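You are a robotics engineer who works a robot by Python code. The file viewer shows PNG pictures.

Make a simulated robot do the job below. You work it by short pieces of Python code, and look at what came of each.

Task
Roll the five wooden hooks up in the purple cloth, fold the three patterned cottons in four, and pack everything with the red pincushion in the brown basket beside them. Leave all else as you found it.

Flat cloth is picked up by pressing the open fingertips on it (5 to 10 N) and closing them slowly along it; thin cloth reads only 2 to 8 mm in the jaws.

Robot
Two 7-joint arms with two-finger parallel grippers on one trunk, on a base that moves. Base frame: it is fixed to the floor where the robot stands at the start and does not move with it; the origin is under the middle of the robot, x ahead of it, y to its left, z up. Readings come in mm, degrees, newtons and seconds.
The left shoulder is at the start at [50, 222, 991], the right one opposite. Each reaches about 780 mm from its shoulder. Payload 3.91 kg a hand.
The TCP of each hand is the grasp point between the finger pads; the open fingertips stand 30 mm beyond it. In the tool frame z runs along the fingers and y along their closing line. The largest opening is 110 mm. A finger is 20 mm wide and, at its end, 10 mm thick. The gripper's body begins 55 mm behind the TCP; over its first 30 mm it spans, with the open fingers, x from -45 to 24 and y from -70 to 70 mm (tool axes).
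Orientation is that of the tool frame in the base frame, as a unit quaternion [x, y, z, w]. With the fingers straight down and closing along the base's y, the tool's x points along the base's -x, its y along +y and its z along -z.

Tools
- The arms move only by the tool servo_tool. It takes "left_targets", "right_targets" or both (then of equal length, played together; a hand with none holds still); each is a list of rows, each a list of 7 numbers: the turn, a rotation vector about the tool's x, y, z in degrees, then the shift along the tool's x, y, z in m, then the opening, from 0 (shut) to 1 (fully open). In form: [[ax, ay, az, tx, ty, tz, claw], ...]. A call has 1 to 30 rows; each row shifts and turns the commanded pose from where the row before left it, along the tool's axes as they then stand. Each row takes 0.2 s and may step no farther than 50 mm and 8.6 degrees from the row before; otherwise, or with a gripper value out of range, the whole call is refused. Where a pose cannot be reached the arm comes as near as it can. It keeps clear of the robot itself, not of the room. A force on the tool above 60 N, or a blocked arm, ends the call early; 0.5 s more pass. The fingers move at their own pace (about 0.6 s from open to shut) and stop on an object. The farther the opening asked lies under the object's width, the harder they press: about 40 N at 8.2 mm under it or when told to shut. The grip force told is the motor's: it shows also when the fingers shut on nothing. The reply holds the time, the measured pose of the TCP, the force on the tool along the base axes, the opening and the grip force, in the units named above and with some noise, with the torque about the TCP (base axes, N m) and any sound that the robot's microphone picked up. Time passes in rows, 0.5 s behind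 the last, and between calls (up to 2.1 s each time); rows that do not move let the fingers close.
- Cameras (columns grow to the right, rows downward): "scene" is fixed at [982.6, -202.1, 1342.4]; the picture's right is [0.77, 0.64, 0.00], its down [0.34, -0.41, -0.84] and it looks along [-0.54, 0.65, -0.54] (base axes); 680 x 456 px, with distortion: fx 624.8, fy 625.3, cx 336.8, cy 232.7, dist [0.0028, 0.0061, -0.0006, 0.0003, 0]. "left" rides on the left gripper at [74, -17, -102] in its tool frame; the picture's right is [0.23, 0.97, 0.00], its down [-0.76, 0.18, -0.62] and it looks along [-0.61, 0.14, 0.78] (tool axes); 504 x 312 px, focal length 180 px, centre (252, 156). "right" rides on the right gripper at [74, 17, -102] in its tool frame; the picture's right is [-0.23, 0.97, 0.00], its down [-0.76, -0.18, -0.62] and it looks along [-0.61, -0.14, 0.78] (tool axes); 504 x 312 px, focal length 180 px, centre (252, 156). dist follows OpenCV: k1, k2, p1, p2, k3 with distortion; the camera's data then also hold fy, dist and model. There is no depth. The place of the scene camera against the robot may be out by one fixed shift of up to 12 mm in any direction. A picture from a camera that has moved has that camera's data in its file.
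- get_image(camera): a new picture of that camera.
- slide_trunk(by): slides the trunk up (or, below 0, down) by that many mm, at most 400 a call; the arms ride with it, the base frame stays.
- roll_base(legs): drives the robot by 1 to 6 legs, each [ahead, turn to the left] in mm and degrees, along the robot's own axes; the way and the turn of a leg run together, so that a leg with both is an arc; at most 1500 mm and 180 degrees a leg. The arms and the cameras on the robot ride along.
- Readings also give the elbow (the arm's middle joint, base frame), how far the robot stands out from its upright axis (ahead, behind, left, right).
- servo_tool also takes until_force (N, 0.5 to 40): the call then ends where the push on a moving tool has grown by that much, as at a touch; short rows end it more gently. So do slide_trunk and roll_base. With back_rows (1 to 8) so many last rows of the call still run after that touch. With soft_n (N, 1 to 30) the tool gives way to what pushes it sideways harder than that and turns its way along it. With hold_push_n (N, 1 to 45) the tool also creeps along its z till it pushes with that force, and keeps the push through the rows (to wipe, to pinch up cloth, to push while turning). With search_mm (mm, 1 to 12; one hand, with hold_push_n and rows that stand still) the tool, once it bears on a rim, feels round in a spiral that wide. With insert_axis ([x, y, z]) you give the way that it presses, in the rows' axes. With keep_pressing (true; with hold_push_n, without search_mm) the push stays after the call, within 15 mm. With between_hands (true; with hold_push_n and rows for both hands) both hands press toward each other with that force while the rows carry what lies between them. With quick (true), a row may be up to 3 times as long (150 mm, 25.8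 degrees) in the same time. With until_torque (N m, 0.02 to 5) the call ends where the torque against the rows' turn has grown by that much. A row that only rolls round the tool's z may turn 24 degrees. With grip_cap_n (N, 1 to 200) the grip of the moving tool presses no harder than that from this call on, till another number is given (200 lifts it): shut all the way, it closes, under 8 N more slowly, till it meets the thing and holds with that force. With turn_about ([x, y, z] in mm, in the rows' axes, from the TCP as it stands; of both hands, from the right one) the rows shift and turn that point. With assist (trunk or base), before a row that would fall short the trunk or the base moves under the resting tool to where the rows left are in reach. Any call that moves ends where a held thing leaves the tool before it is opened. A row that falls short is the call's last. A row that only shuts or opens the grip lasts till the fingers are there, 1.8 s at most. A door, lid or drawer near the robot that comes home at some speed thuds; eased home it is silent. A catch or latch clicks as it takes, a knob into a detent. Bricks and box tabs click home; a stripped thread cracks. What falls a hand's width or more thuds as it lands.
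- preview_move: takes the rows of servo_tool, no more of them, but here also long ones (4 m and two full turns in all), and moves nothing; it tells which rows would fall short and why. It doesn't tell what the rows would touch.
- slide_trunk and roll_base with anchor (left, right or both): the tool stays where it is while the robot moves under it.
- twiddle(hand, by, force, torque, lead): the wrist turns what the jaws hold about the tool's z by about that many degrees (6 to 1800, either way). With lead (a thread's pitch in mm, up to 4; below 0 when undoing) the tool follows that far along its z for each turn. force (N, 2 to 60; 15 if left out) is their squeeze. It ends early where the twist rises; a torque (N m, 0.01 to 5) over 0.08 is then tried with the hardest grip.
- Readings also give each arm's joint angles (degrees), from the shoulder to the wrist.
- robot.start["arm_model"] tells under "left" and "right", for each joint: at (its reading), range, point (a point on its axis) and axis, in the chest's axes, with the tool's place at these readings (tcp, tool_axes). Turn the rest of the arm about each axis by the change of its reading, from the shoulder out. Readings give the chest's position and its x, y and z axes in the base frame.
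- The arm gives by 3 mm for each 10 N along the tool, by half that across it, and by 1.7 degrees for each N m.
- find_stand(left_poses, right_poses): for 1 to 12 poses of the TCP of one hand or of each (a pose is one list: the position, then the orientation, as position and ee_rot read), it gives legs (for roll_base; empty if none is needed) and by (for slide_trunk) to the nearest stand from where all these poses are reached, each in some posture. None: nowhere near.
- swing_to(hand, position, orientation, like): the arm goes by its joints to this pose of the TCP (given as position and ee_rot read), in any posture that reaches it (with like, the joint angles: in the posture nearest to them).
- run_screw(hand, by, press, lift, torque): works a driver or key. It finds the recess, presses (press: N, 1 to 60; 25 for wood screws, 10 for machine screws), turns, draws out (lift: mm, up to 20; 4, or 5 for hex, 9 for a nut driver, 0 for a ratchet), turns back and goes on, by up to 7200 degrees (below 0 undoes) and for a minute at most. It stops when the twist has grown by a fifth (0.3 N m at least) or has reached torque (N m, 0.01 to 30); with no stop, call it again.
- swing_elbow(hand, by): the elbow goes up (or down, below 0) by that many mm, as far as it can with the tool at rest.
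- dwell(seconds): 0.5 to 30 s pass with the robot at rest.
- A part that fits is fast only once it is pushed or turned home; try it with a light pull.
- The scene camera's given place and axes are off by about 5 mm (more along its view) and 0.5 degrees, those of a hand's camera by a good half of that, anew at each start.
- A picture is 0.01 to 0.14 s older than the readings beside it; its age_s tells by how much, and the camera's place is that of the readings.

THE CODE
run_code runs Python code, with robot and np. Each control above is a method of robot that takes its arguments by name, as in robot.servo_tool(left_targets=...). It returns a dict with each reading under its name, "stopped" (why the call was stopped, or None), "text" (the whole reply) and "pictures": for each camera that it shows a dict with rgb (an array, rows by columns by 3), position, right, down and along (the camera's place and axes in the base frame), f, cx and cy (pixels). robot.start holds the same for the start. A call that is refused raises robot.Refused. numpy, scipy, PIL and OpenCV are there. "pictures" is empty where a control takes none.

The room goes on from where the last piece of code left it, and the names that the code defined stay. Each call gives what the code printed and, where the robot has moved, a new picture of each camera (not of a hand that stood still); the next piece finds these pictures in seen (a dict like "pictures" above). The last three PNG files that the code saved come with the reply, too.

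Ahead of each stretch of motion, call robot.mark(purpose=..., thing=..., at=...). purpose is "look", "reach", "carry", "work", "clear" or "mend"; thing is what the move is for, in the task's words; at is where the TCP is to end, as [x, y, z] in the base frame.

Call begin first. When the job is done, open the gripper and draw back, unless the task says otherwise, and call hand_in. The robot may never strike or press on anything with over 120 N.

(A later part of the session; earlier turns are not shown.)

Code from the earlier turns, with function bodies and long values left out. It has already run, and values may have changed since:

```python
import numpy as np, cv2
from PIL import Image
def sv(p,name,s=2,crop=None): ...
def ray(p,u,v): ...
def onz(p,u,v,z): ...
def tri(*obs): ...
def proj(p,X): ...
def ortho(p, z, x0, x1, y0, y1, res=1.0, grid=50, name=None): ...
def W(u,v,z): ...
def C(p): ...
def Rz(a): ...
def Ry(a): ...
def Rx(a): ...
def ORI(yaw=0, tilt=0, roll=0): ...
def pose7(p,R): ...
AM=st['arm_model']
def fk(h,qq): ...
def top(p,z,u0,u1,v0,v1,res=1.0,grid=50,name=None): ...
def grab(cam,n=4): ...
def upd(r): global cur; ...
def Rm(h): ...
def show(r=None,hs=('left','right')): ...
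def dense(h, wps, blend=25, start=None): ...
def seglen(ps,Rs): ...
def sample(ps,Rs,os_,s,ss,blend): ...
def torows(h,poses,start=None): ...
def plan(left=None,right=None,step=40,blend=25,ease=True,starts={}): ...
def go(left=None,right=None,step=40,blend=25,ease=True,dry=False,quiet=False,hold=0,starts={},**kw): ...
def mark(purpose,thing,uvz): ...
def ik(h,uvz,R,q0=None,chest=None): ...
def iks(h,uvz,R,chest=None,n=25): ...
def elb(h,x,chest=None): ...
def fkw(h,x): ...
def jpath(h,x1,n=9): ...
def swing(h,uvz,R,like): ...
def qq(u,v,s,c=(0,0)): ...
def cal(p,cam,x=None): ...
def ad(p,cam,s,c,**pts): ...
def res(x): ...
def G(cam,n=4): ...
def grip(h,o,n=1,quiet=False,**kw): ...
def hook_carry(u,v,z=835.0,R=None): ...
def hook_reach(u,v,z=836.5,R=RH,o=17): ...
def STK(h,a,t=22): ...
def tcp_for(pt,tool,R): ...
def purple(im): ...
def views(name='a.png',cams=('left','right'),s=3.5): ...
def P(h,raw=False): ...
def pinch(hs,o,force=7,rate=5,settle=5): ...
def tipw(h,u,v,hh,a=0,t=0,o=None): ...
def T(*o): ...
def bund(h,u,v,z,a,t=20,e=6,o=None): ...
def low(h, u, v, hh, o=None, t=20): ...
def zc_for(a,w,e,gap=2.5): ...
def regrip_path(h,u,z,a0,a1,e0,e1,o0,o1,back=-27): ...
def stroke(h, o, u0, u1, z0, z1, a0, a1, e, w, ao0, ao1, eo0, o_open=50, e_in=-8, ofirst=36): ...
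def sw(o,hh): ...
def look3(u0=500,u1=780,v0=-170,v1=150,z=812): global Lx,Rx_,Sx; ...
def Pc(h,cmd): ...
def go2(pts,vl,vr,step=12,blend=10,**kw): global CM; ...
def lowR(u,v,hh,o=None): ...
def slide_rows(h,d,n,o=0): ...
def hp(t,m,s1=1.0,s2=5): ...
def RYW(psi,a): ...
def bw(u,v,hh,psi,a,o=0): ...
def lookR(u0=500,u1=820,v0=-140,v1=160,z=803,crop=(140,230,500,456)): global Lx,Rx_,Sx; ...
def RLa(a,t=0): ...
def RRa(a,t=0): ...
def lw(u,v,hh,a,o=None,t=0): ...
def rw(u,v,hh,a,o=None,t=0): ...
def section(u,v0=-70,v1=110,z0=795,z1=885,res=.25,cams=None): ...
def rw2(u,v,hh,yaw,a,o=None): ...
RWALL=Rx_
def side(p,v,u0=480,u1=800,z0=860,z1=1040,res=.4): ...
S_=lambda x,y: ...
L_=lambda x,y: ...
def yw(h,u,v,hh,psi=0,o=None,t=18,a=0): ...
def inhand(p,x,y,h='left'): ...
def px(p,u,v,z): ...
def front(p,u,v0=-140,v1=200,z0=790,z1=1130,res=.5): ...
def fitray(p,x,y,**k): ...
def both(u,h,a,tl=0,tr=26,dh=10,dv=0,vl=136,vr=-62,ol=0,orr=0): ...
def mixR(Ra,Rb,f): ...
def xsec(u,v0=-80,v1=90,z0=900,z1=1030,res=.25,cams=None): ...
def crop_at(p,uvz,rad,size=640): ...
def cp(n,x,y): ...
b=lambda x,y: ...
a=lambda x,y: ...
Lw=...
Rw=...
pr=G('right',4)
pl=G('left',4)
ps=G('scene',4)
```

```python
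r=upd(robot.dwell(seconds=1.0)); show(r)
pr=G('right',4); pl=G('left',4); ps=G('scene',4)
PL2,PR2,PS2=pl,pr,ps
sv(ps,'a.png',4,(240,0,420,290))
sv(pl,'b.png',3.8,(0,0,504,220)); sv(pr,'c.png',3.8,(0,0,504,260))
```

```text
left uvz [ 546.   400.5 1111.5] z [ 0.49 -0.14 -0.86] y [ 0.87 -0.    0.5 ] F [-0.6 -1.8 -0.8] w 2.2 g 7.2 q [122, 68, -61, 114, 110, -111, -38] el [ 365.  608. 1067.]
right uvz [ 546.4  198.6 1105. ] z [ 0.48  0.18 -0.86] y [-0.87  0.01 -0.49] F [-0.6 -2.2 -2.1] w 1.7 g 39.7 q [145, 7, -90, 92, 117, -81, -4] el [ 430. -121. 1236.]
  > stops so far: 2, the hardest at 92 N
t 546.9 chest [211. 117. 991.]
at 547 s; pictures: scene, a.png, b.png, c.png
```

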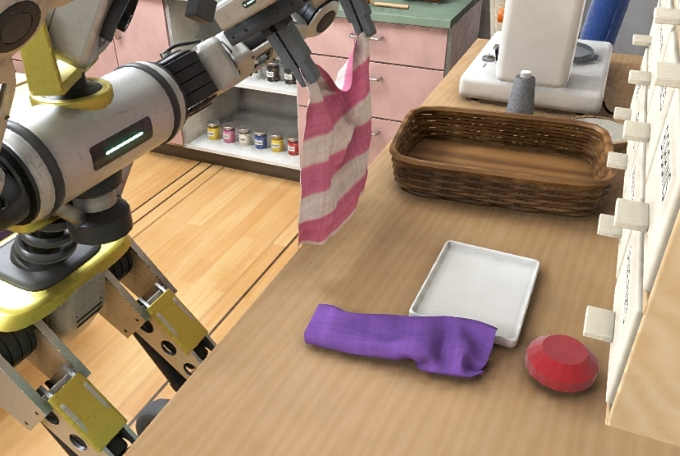

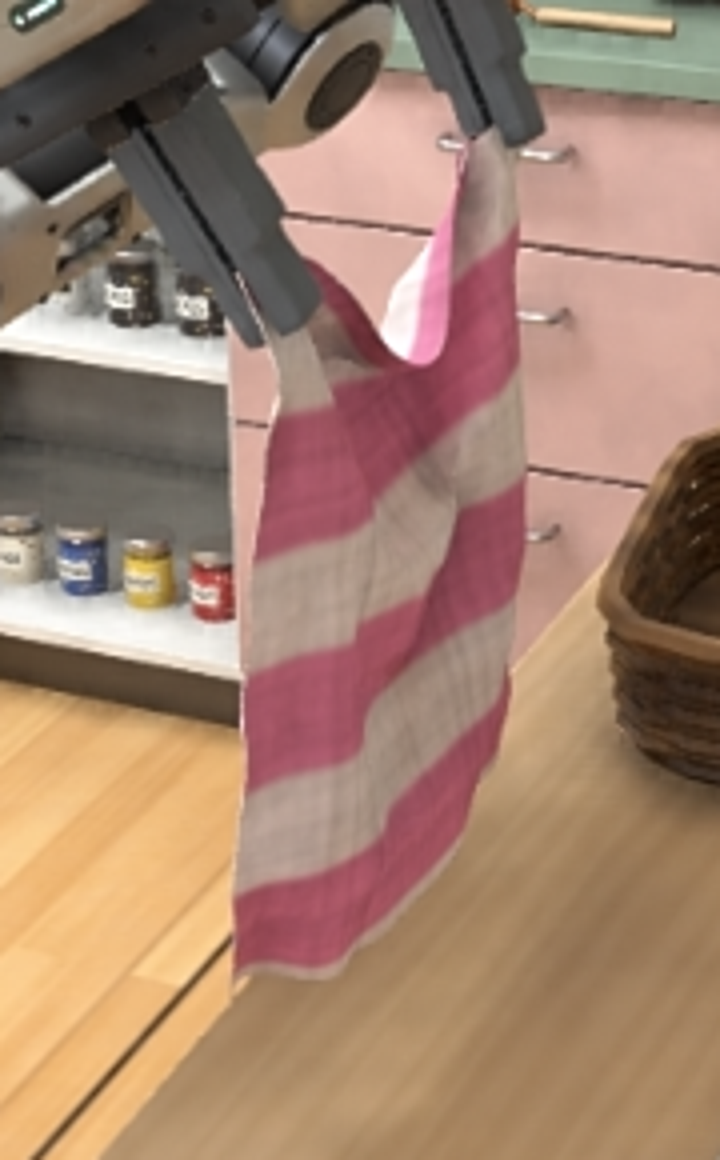

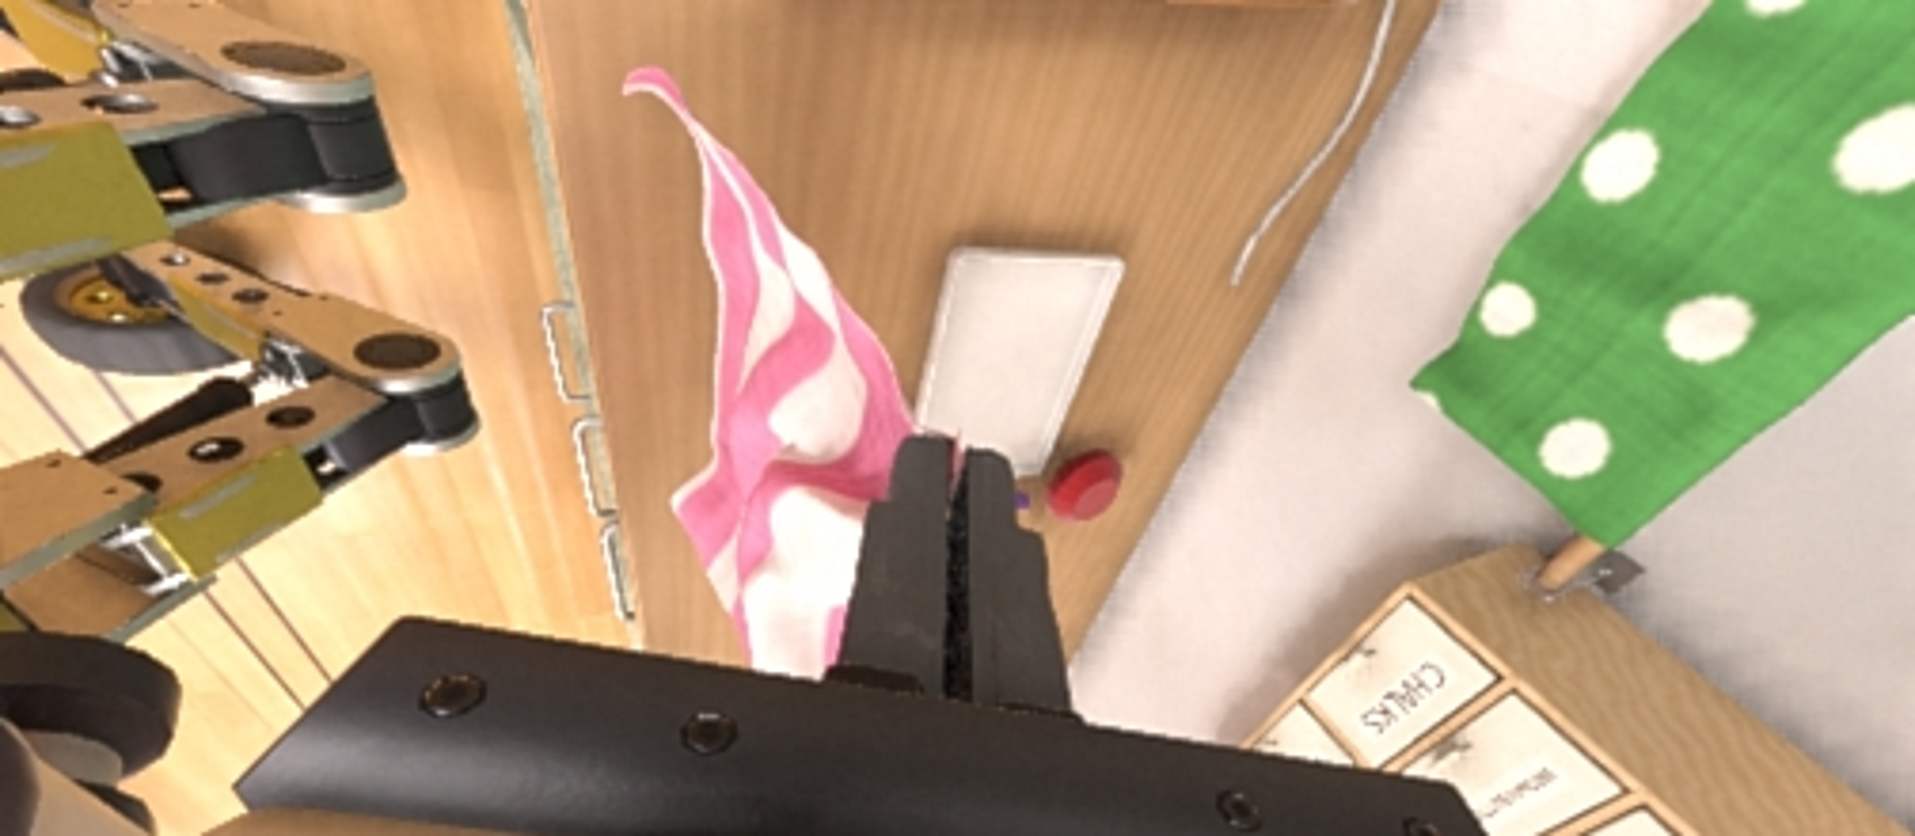

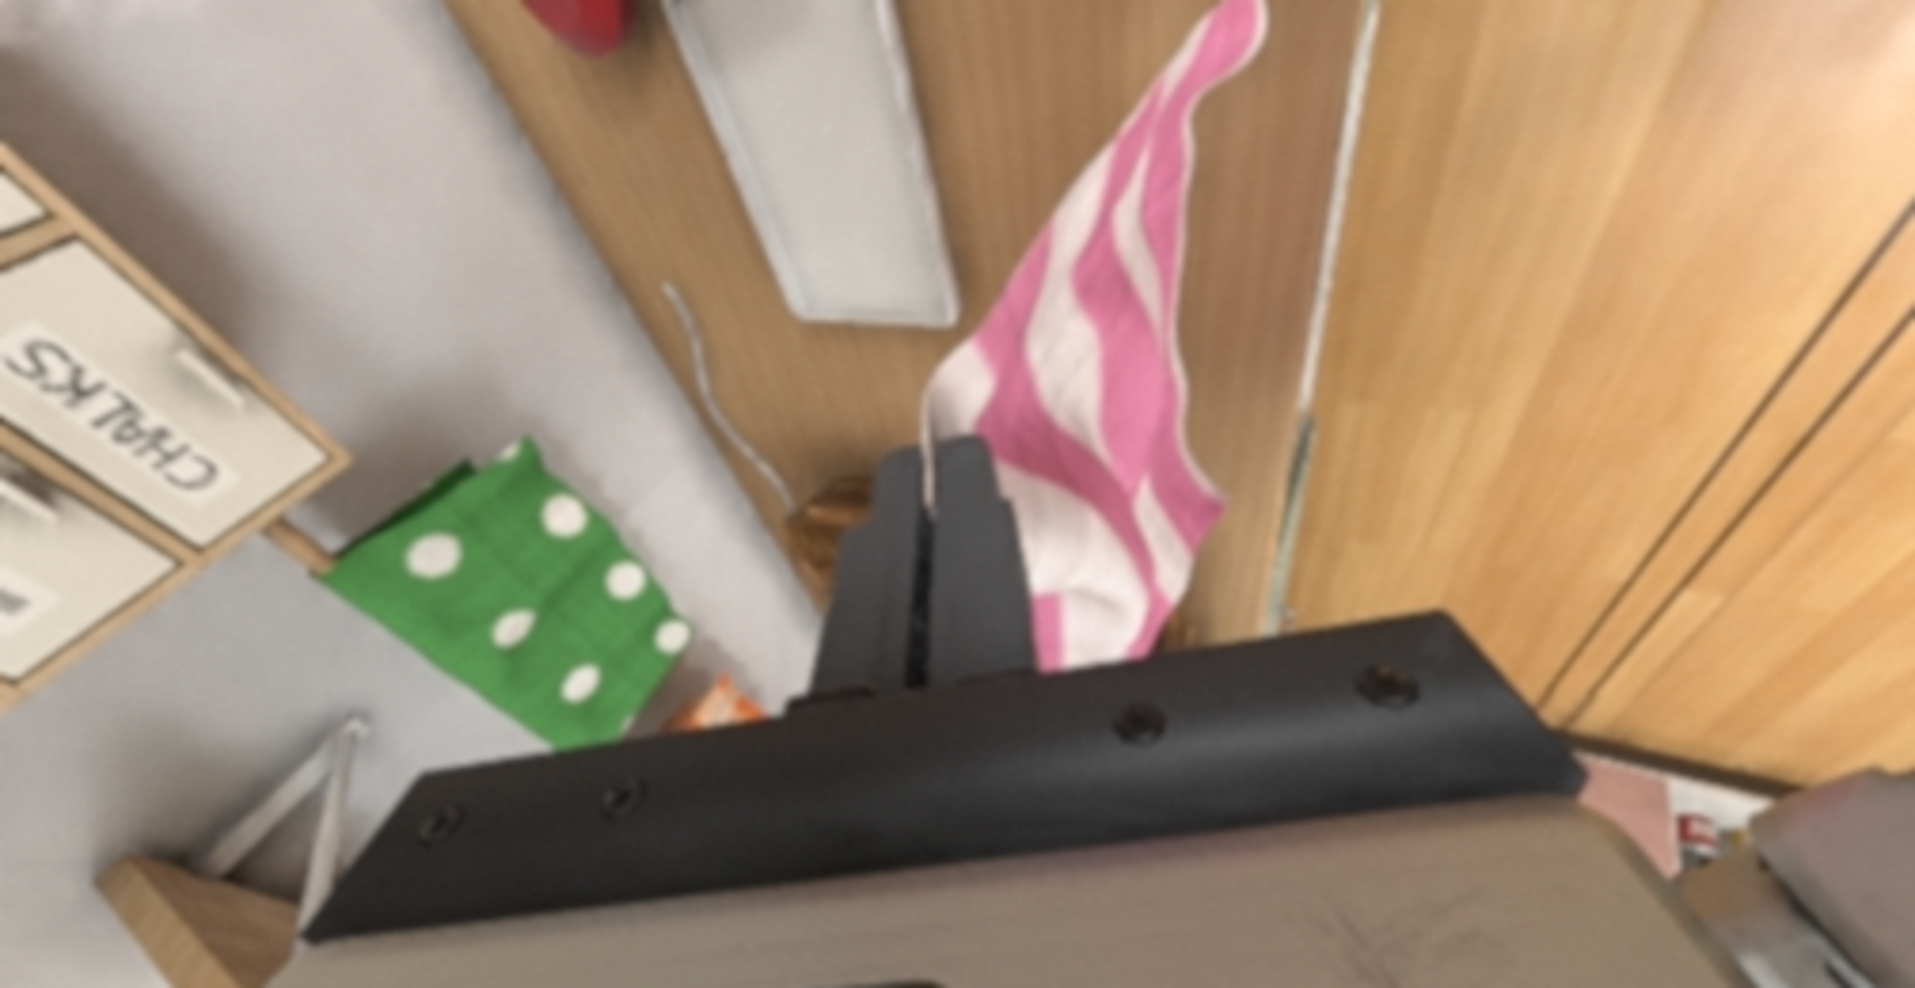

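```python
s_=lambda x,y:(ps,)+qq(x,y,4,(240,0)); l_=lambda x,y:(pl,)+qq(x,y,3.8); r_=lambda x,y:(pr,)+qq(x,y,3.8)
print('C',T(s_(233,990),l_(672,497)), 'D',T(l_(625,92),r_(1225,502)))
print('green: top right',T(l_(1615,548),r_(322,578)),'low right',T(l_(1411,383),r_(528,434)))
print('dots',T(l_(1574,448),r_(433,555)),T(l_(1507,310),r_(564,516)),T(l_(1708,328),r_(512,628)),T(l_(1620,165),r_(625,580)),T(l_(1890,150),r_(580,683)),T(l_(1775,-10),r_(673,636)))
print('rail at cloth',T(l_(1592,540),r_(325,565)))
print('sag',fitray(*s_(420,362),v=300))
im1=front(pl,990,250,700,930,1200,0.5); im2=front(pr,990,250,700,930,1200,0.5)
Image.fromarray(np.hstack([im1,im2])).save('a.png')
im3=front(RWALL,990,250,1000,930,1300,0.6); Image.fromarray(im3).save('b.png')
```

```text
C (array([541.8, 187.5, 837.6]), [1.2, 1.2]) D (array([537.9, 404. , 864.4]), [1.5, 1.5])
green: top right (array([ 984.9,  313.8, 1127.3]), [0.8, 0.8]) low right (array([983.2, 324.5, 979.2]), [0.3, 0.3])
dots (array([ 982.8,  344.1, 1077.7]), [1.1, 1.1]) (array([981.6, 384.3, 998.9]), [0.9, 0.9]) (array([ 980. ,  417.4, 1080.9]), [1.3, 1.3]) (array([980.5, 459.3, 997.2]), [1.2, 1.2]) (array([ 979.8,  492.9, 1079.4]), [1.4, 1.4]) (array([ 971.5,  527.5, 1003.3]), [0.1, 0.1])
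rail at cloth (array([ 986. ,  309.9, 1118.8]), [1.1, 1.1])
sag [ 564.5  300.  1036.4]
at 547 s; pictures: a.png, b.png
```

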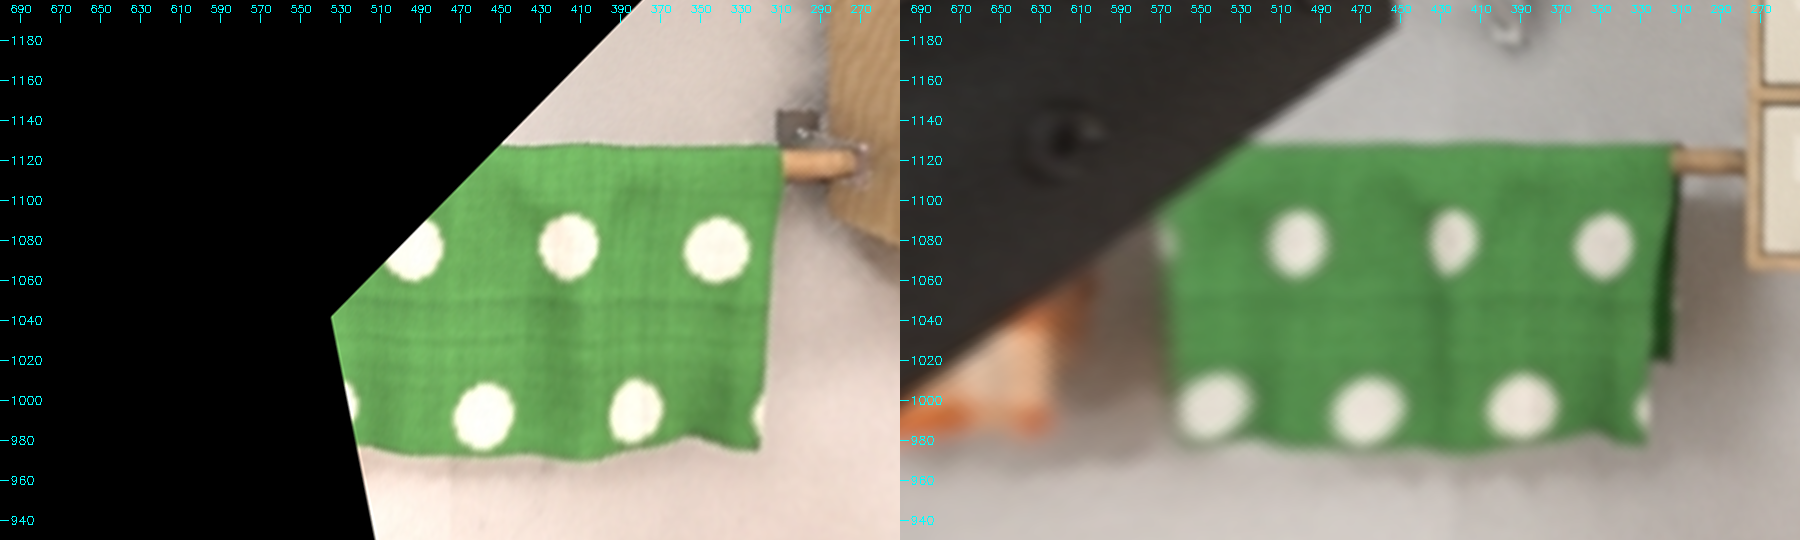

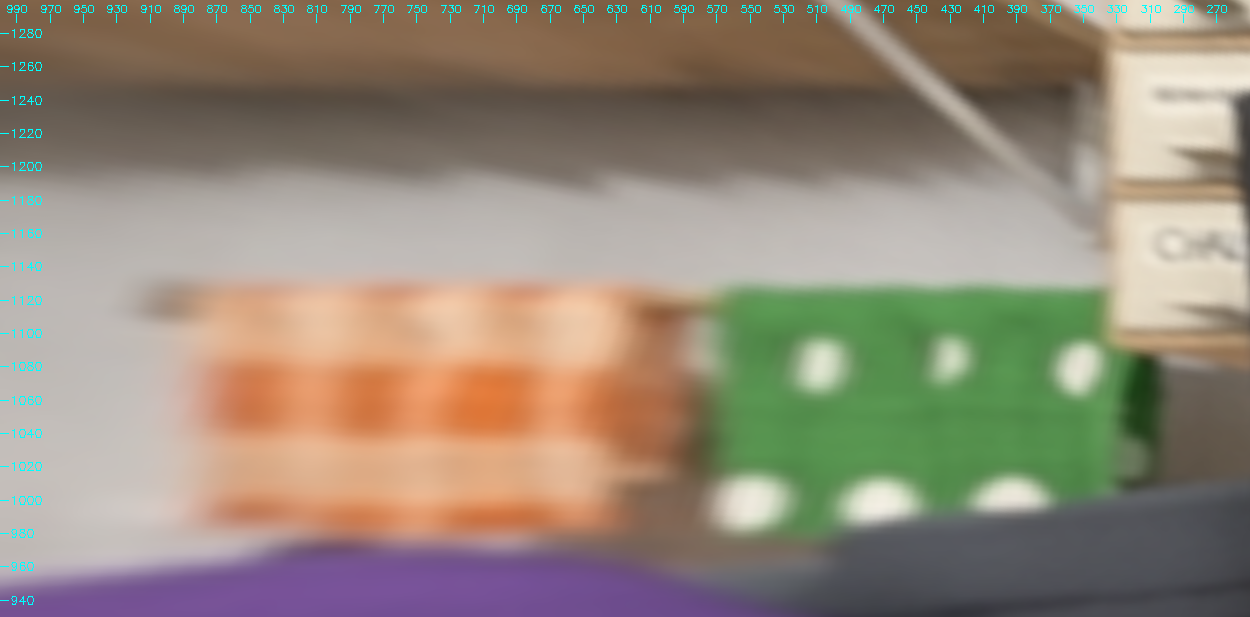

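```python
VL,VR=402,170
def two(u,hh,a,t=8,dl=19,vl=None,vr=None,tr=None,du=0,o=0):
    return yw('left',u+du,vl or VL,hh-dl,o=o,t=t,a=a), yw('right',u,vr or VR,hh,o=o,t=t if tr is None else tr,a=a)
def zz(L): return dict(left=[x[0] for x in L],right=[x[1] for x in L])
for (a_,tr,u1) in [(-12,20,503),(-5,28,503),(-20,30,503),(0,15,503)]:
    P1=[two(535,270,(a_-30)/2,tr=(tr+10)/2+3,vr=178),two(u1+4,258,a_,t=15,tr=tr),two(u1,218,a_,t=12,tr=tr)]
    print(a_,tr); go(**zz(P1),step=25,blend=20,dry=True)
```

```text
-12 20
8 rows: every row is in reach
-5 28
10 rows: every row is in reach
-20 30
8 rows: right hand would fall short: row 2, 3, 4, 5 (row 2: the arm would meet the robot's body; short by 12.0 mm and 4.0 degrees; another posture of the arm reaches the last pose; with assist the robot looks for a place from which the rows are in reach)
0 15
10 rows: every row is in reach
at 547 s; pictures: scene
```

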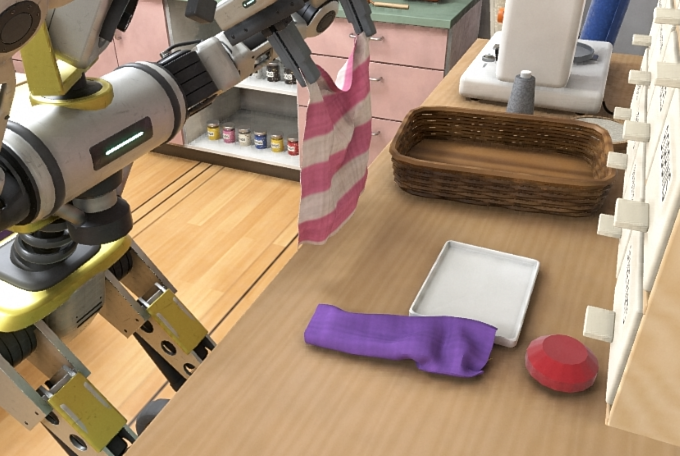

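```python
P1=[two(532,272,-17,tr=14,vr=180),two(500,262,-4,t=13,tr=15),two(497,220,-3,t=11,tr=14)]
go(**zz(P1),step=20,blend=20,dry=True)
mark('work','pink striped cotton: hang it over the counter edge',P1[-1][0][0])
r=go(**zz(P1),step=20,blend=20,hold=2)
print(P1[-1][0][0],P1[-1][1][0])
pr=G('right',1); pl=G('left',1); ps=G('scene',1)
sv(ps,'a.png',3,(180,0,480,330))
```

```text
11 rows: every row is in reach
left uvz [ 495.4  407.4 1030.5] z [ 0.05 -0.19 -0.98] y [ 1.   -0.    0.06] F [-0.5 -2.8  0.7] w 2.2 g 6.9 q [128, 76, -82, 118, 128, -112, -35] el [ 332.  623. 1049.]
right uvz [ 495.6  162.8 1050.1] z [ 0.05  0.25 -0.97] y [-1.   -0.   -0.05] F [-2.5 -0.4 -0.4] w 1.7 g 40.1 q [134, 16, -86, 102, 132, -81, 0] el [ 470. -169. 1192.]
  > left joints allow a turn about the tool's z of: [140.0, -210.0]
  > right joints allow a turn about the tool's z of: [200.0, -180.0]
  > stops so far: 2, the hardest at 92 N
t 549.9 chest [211. 117. 990.]
[ 495.45876808  407.72426986 1031.40845693] [ 495.47655936  162.74234313 1050.06897909]
at 550 s; pictures: scene, right, left, a.png
```

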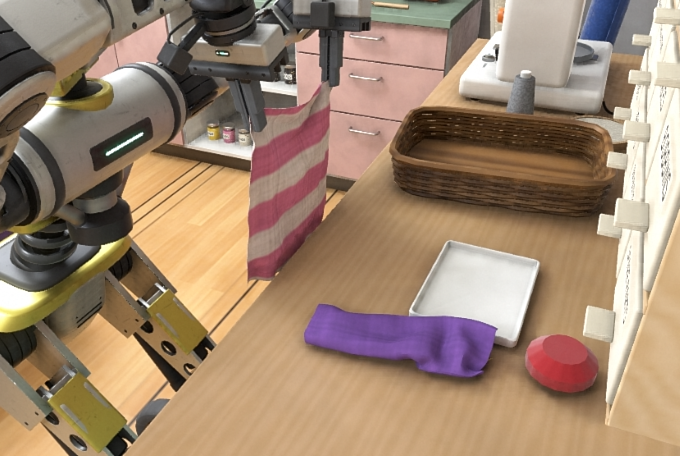

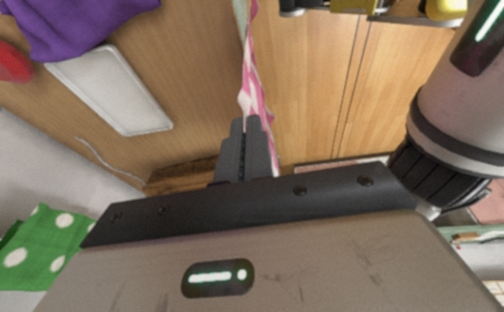

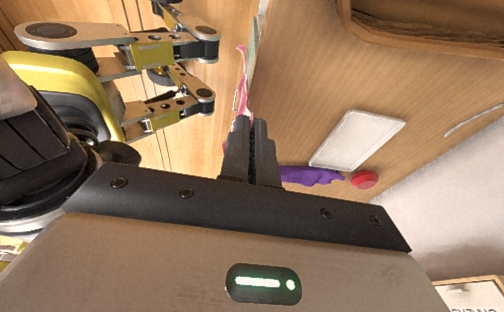

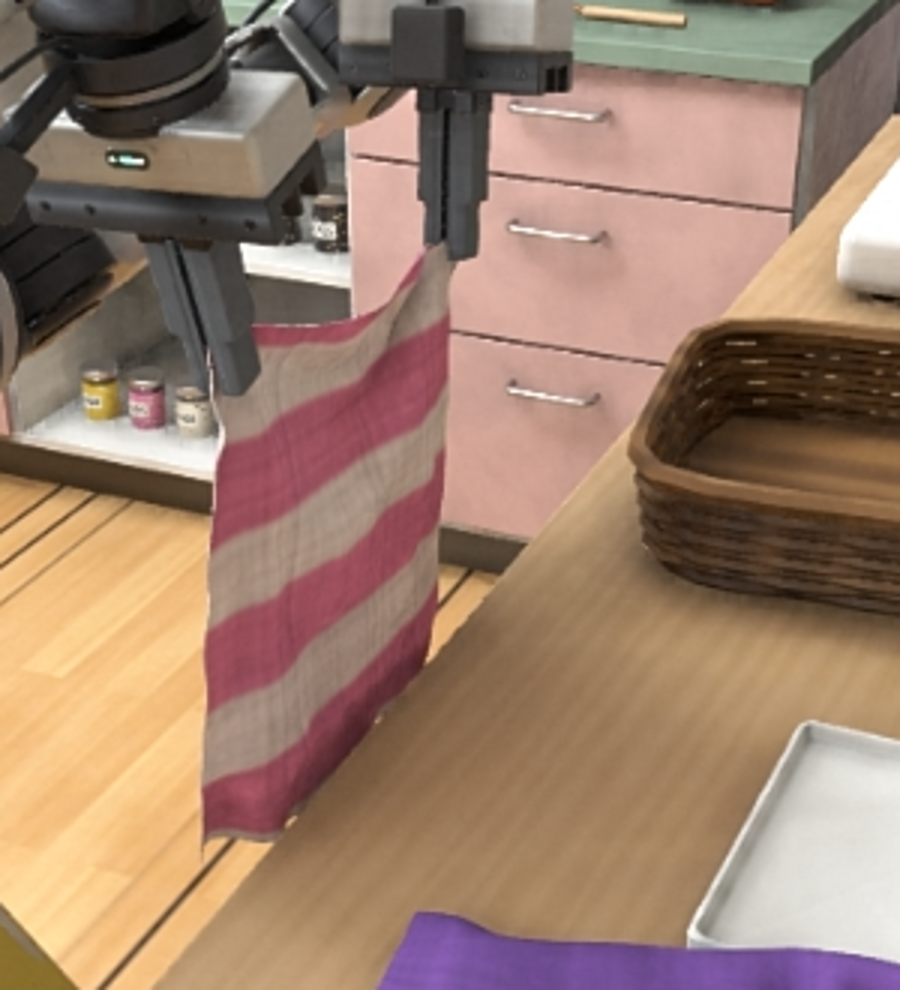

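```python
VL,VR=404,169
P2=[two(560,205,-2,t=9,tr=12),two(650,150,0,t=7,tr=10),two(715,108,0,t=6,tr=10),two(752,94,0,t=6,tr=10)]
go(**zz(P2),step=25,blend=30,dry=True)
mark('work','pink striped cotton: lay its lower half flat',P2[-1][0][0])
r=go(**zz(P2),step=25,blend=30)
pr=G('right',3); pl=G('left',3); ps=G('scene',3)
sv(ps,'a.png',4,(280,120,560,340))
Image.fromarray(np.hstack([top(x,803,500,780,120,460,0.55,20) for x in (pl,pr,ps)])).save('b.png')
```

```text
13 rows: every row is in reach
left uvz [751.  407.8 905. ] z [-0.   -0.1  -0.99] y [ 1. -0. -0.] F [ 0.6 -1.3  0.5] w 2.2 g 7.8 q [104, 43, -94, 68, 103, -97, -65] el [ 485.  528. 1047.]
right uvz [752.7 163.9 925.3] z [ 0.    0.18 -0.98] y [-1.  0. -0.] F [-1.9 -0.3  0.5] w 1.7 g 40.1 q [108, -4, -101, 44, 118, -87, -43] el [ 542.  -66. 1080.]
  > left joints allow a turn about the tool's z of: [100.0, -240.0]
  > right joints allow a turn about the tool's z of: [220.0, -130.0]
  > stops so far: 2, the hardest at 92 N
t 553.7 chest [211. 117. 991.]
at 554 s; pictures: scene, right, left, a.png, b.png
```

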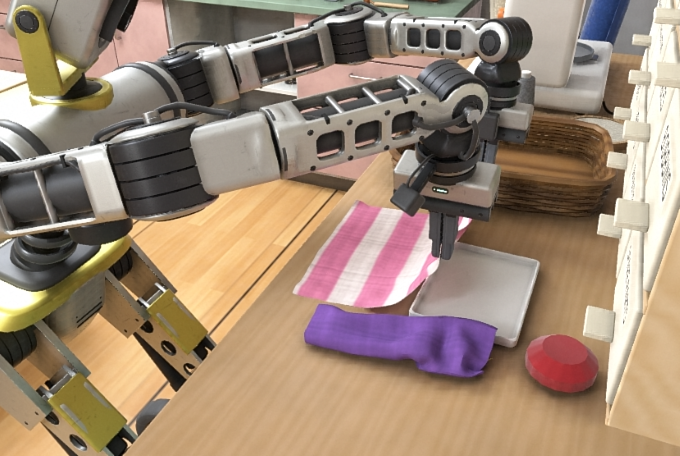

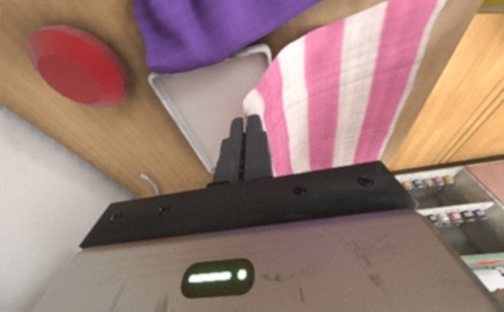

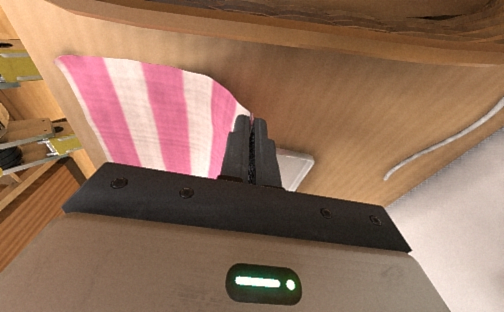

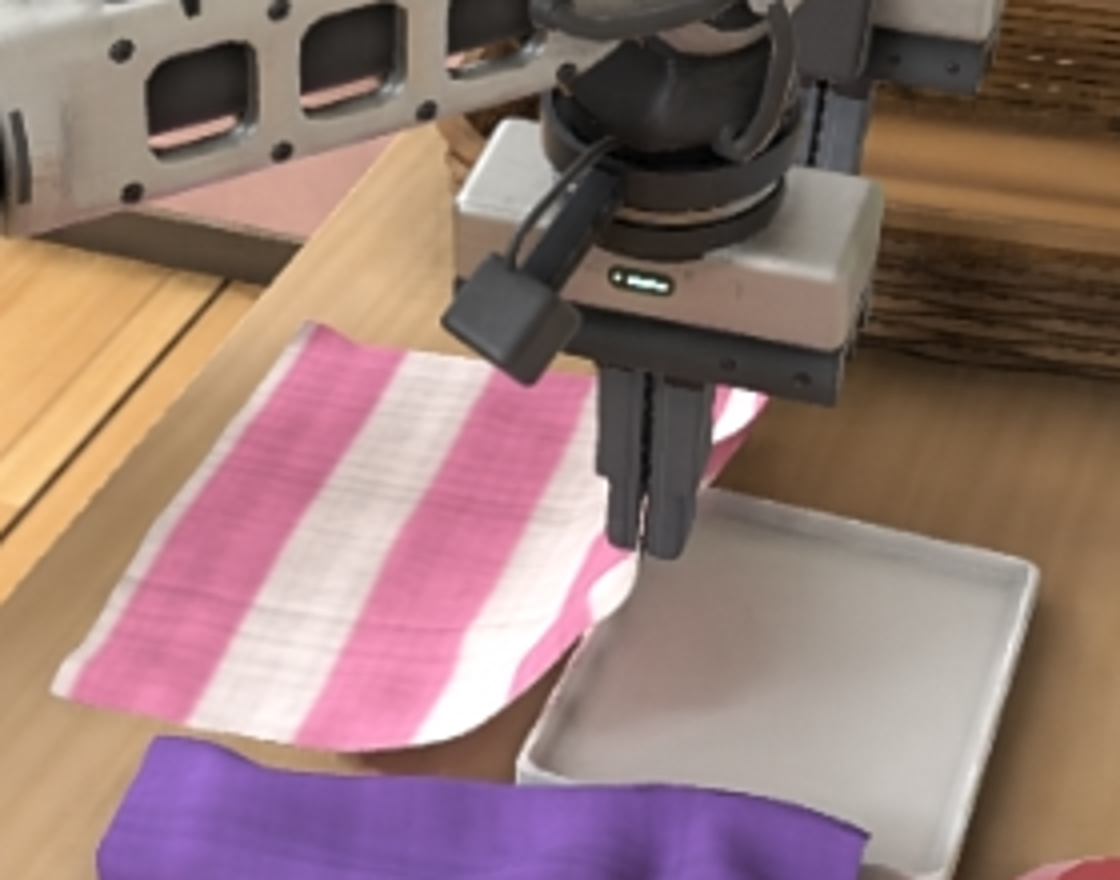

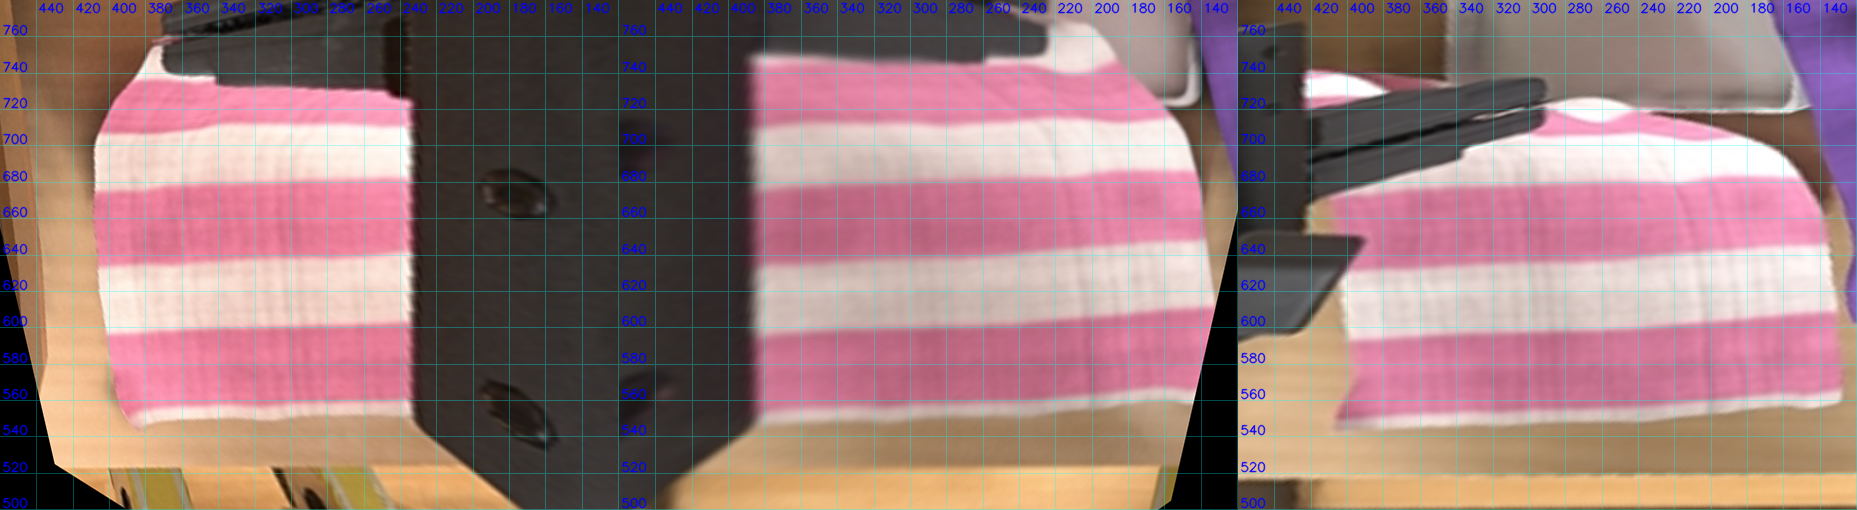

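```python
Lp=[(716,402,88,-4),(674,399,89,-10),(632,395,68,-14),(601,391,38,-12),(585,388,11,-6)]
Rp=[(722,166,106,-4),(688,162,107,-10),(636,157,80,-14),(600,152,42,-12),(580,149,10,-6)]
Lw=[yw('left',u,v,hh,psi=2,o=0,t=5,a=a_) for u,v,hh,a_ in Lp]
Rw=[yw('right',u,v,hh,psi=2,o=0,t=9,a=a_) for u,v,hh,a_ in Rp]
go(left=Lw,right=Rw,step=20,blend=20,dry=True)
mark('work','pink striped cotton: first fold',Lw[-1][0])
r=go(left=Lw,right=Rw,step=20,blend=20)
pr=G('right',3); pl=G('left',3); ps=G('scene',3)
sv(ps,'a.png',5,(240,150,480,340))
Image.fromarray(np.hstack([top(x,803,500,780,100,440,0.55,20) for x in (pl,pr,ps)])).save('b.png')
```

```text
13 rows: every row is in reach
left uvz [581.5 390.5 842.4] z [ 0.11 -0.08 -0.99] y [0.99 0.04 0.1 ] F [ 0.5 -1.1 -0.5] w 2.2 g 7.0 q [104, 73, -97, 124, 95, -86, -37] el [ 366.  617. 1013.]
right uvz [577.2 143.1 840.7] z [ 0.1   0.15 -0.98] y [-0.99 -0.04 -0.1 ] F [-2.4 -0.5  0.7] w 1.7 g 40.1 q [115, 14, -108, 109, 104, -63, -3] el [ 528. -161. 1110.]
  > left joints allow a turn about the tool's z of: [130.0, -210.0]
  > right joints allow a turn about the tool's z of: [210.0, -170.0]
  > stops so far: 2, the hardest at 92 N
t 556.9 chest [211. 117. 991.]
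at 557 s; pictures: scene, right, left, a.png, b.png
```

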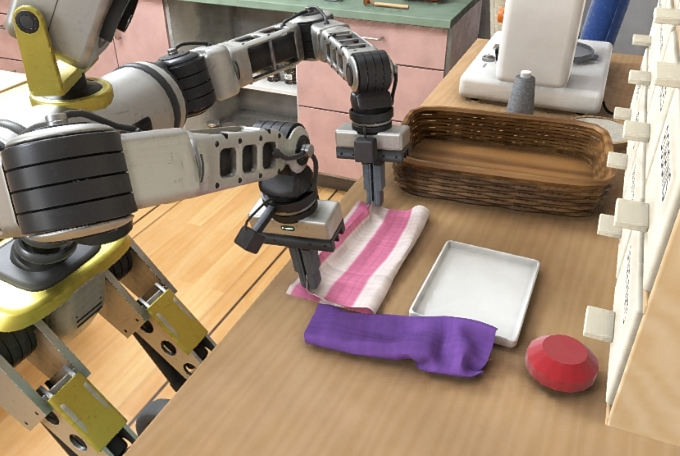

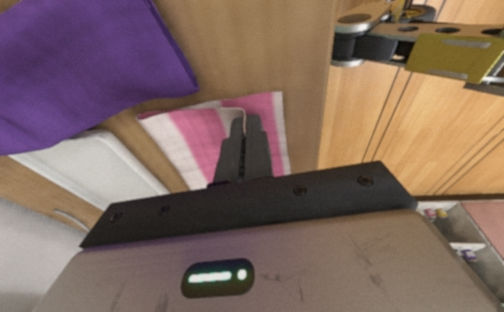

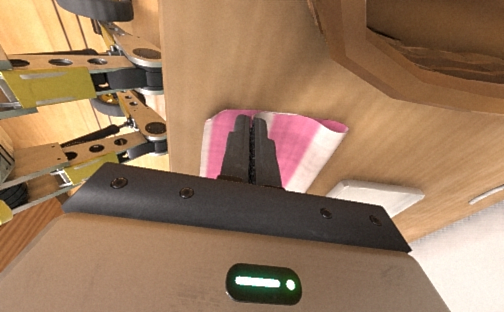

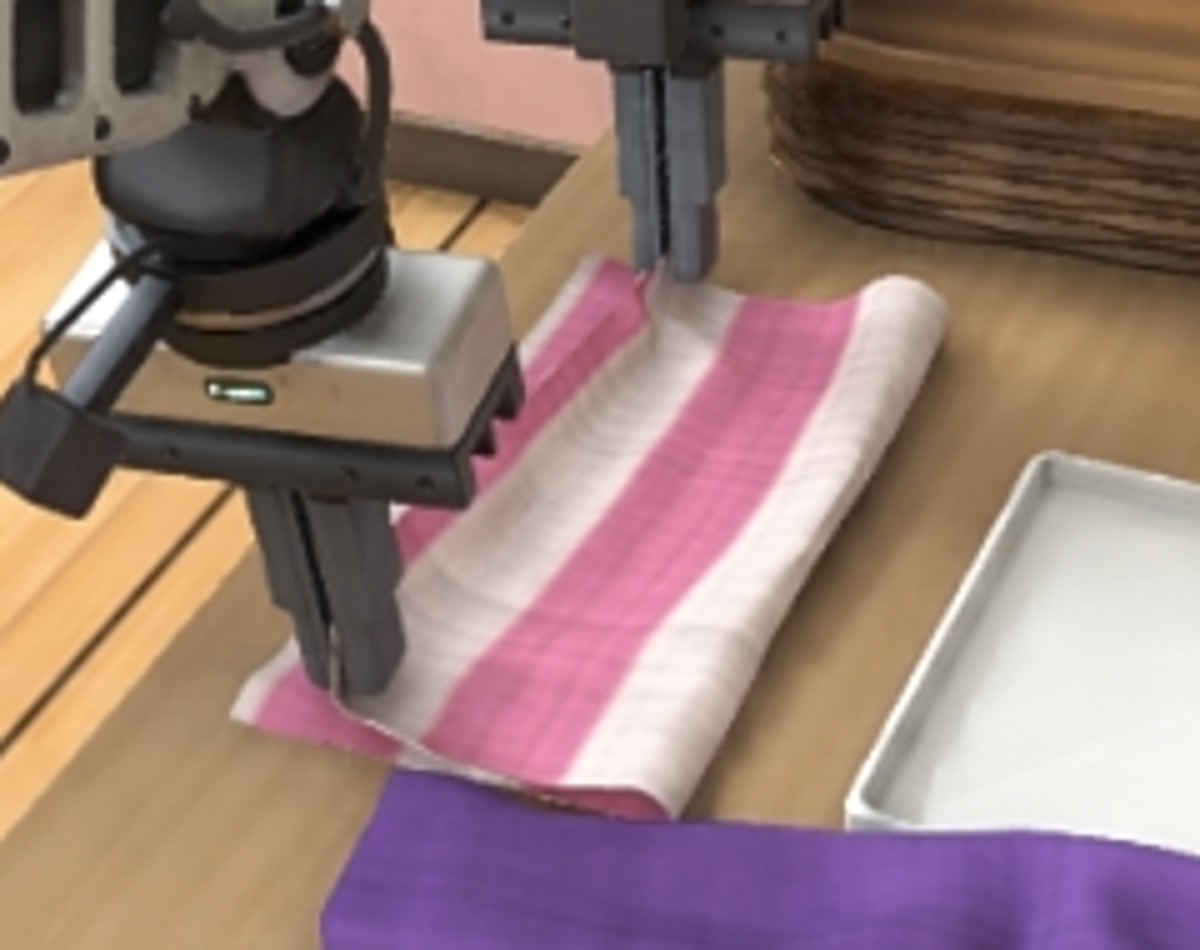

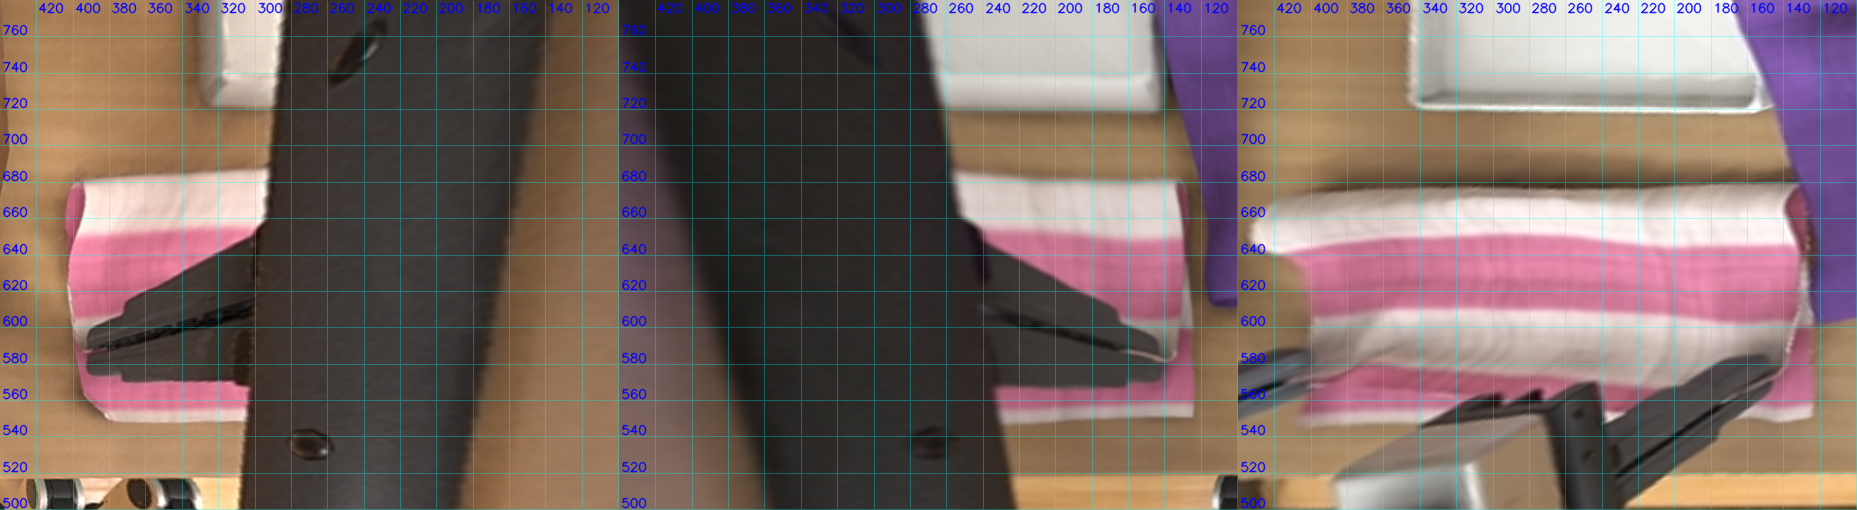

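```python
Lw=[yw('left',578,388,13,psi=2,o=14,t=5,a=-5),yw('left',569,388,18,psi=2,o=34,t=5,a=-4),yw('left',566,388,45,psi=6,o=44,t=5,a=-2)]
Rw=[yw('right',570,149,12,psi=2,o=14,t=9,a=-5),yw('right',560,149,17,psi=2,o=34,t=9,a=-4),yw('right',556,146,45,psi=2,o=44,t=10,a=-2)]
mark('clear','pink striped cotton: let go of the corners',Lw[-1][0])
r=go(left=Lw,right=Rw,step=12,blend=5,ease=False,quiet=True)
Lw=[yw('left',585,345,70,psi=40,o=48,t=6),yw('left',612,270,55,psi=90,o=48,t=6)]
Rw=[yw('right',556,110,100,psi=0,o=44,t=16),yw('right',570,30,135,psi=0,o=40,t=24)]
mark('reach','pink striped cotton: middle of the half fold',(612,266,835))
r=go(left=Lw,right=Rw,step=40,blend=30)
pr=G('right',3); pl=G('left',3); ps=G('scene',3)
sv(ps,'a.png',5,(240,150,480,340))
Image.fromarray(np.hstack([top(x,805,500,780,100,440,0.55,20) for x in (pl,pr,ps)])).save('b.png')
```

```text
left uvz [609.5 270.7 885.9] z [ 0.1   0.01 -0.99] y [-0.01  1.    0.  ] F [-0.4 -0.8 -0.1] w 47.3 g 0.2 q [114, 44, -101, 116, 102, -86, 70] el [ 471.  532. 1078.]
right uvz [570.3  17.3 962.8] z [ 0.    0.41 -0.91] y [-1.  0. -0.] F [-2.8  0.5 -1.4] w 40.9 g 0.0 q [119, 49, -95, 116, 124, -75, -23] el [ 445. -316. 1093.]
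  > left joints allow a turn about the tool's z of: [240.0, -100.0]
  > right joints allow a turn about the tool's z of: [230.0, -160.0]
  > stops so far: 2, the hardest at 92 N
t 561.8 chest [211. 117. 991.]
at 562 s; pictures: scene, right, left, a.png, b.png
```

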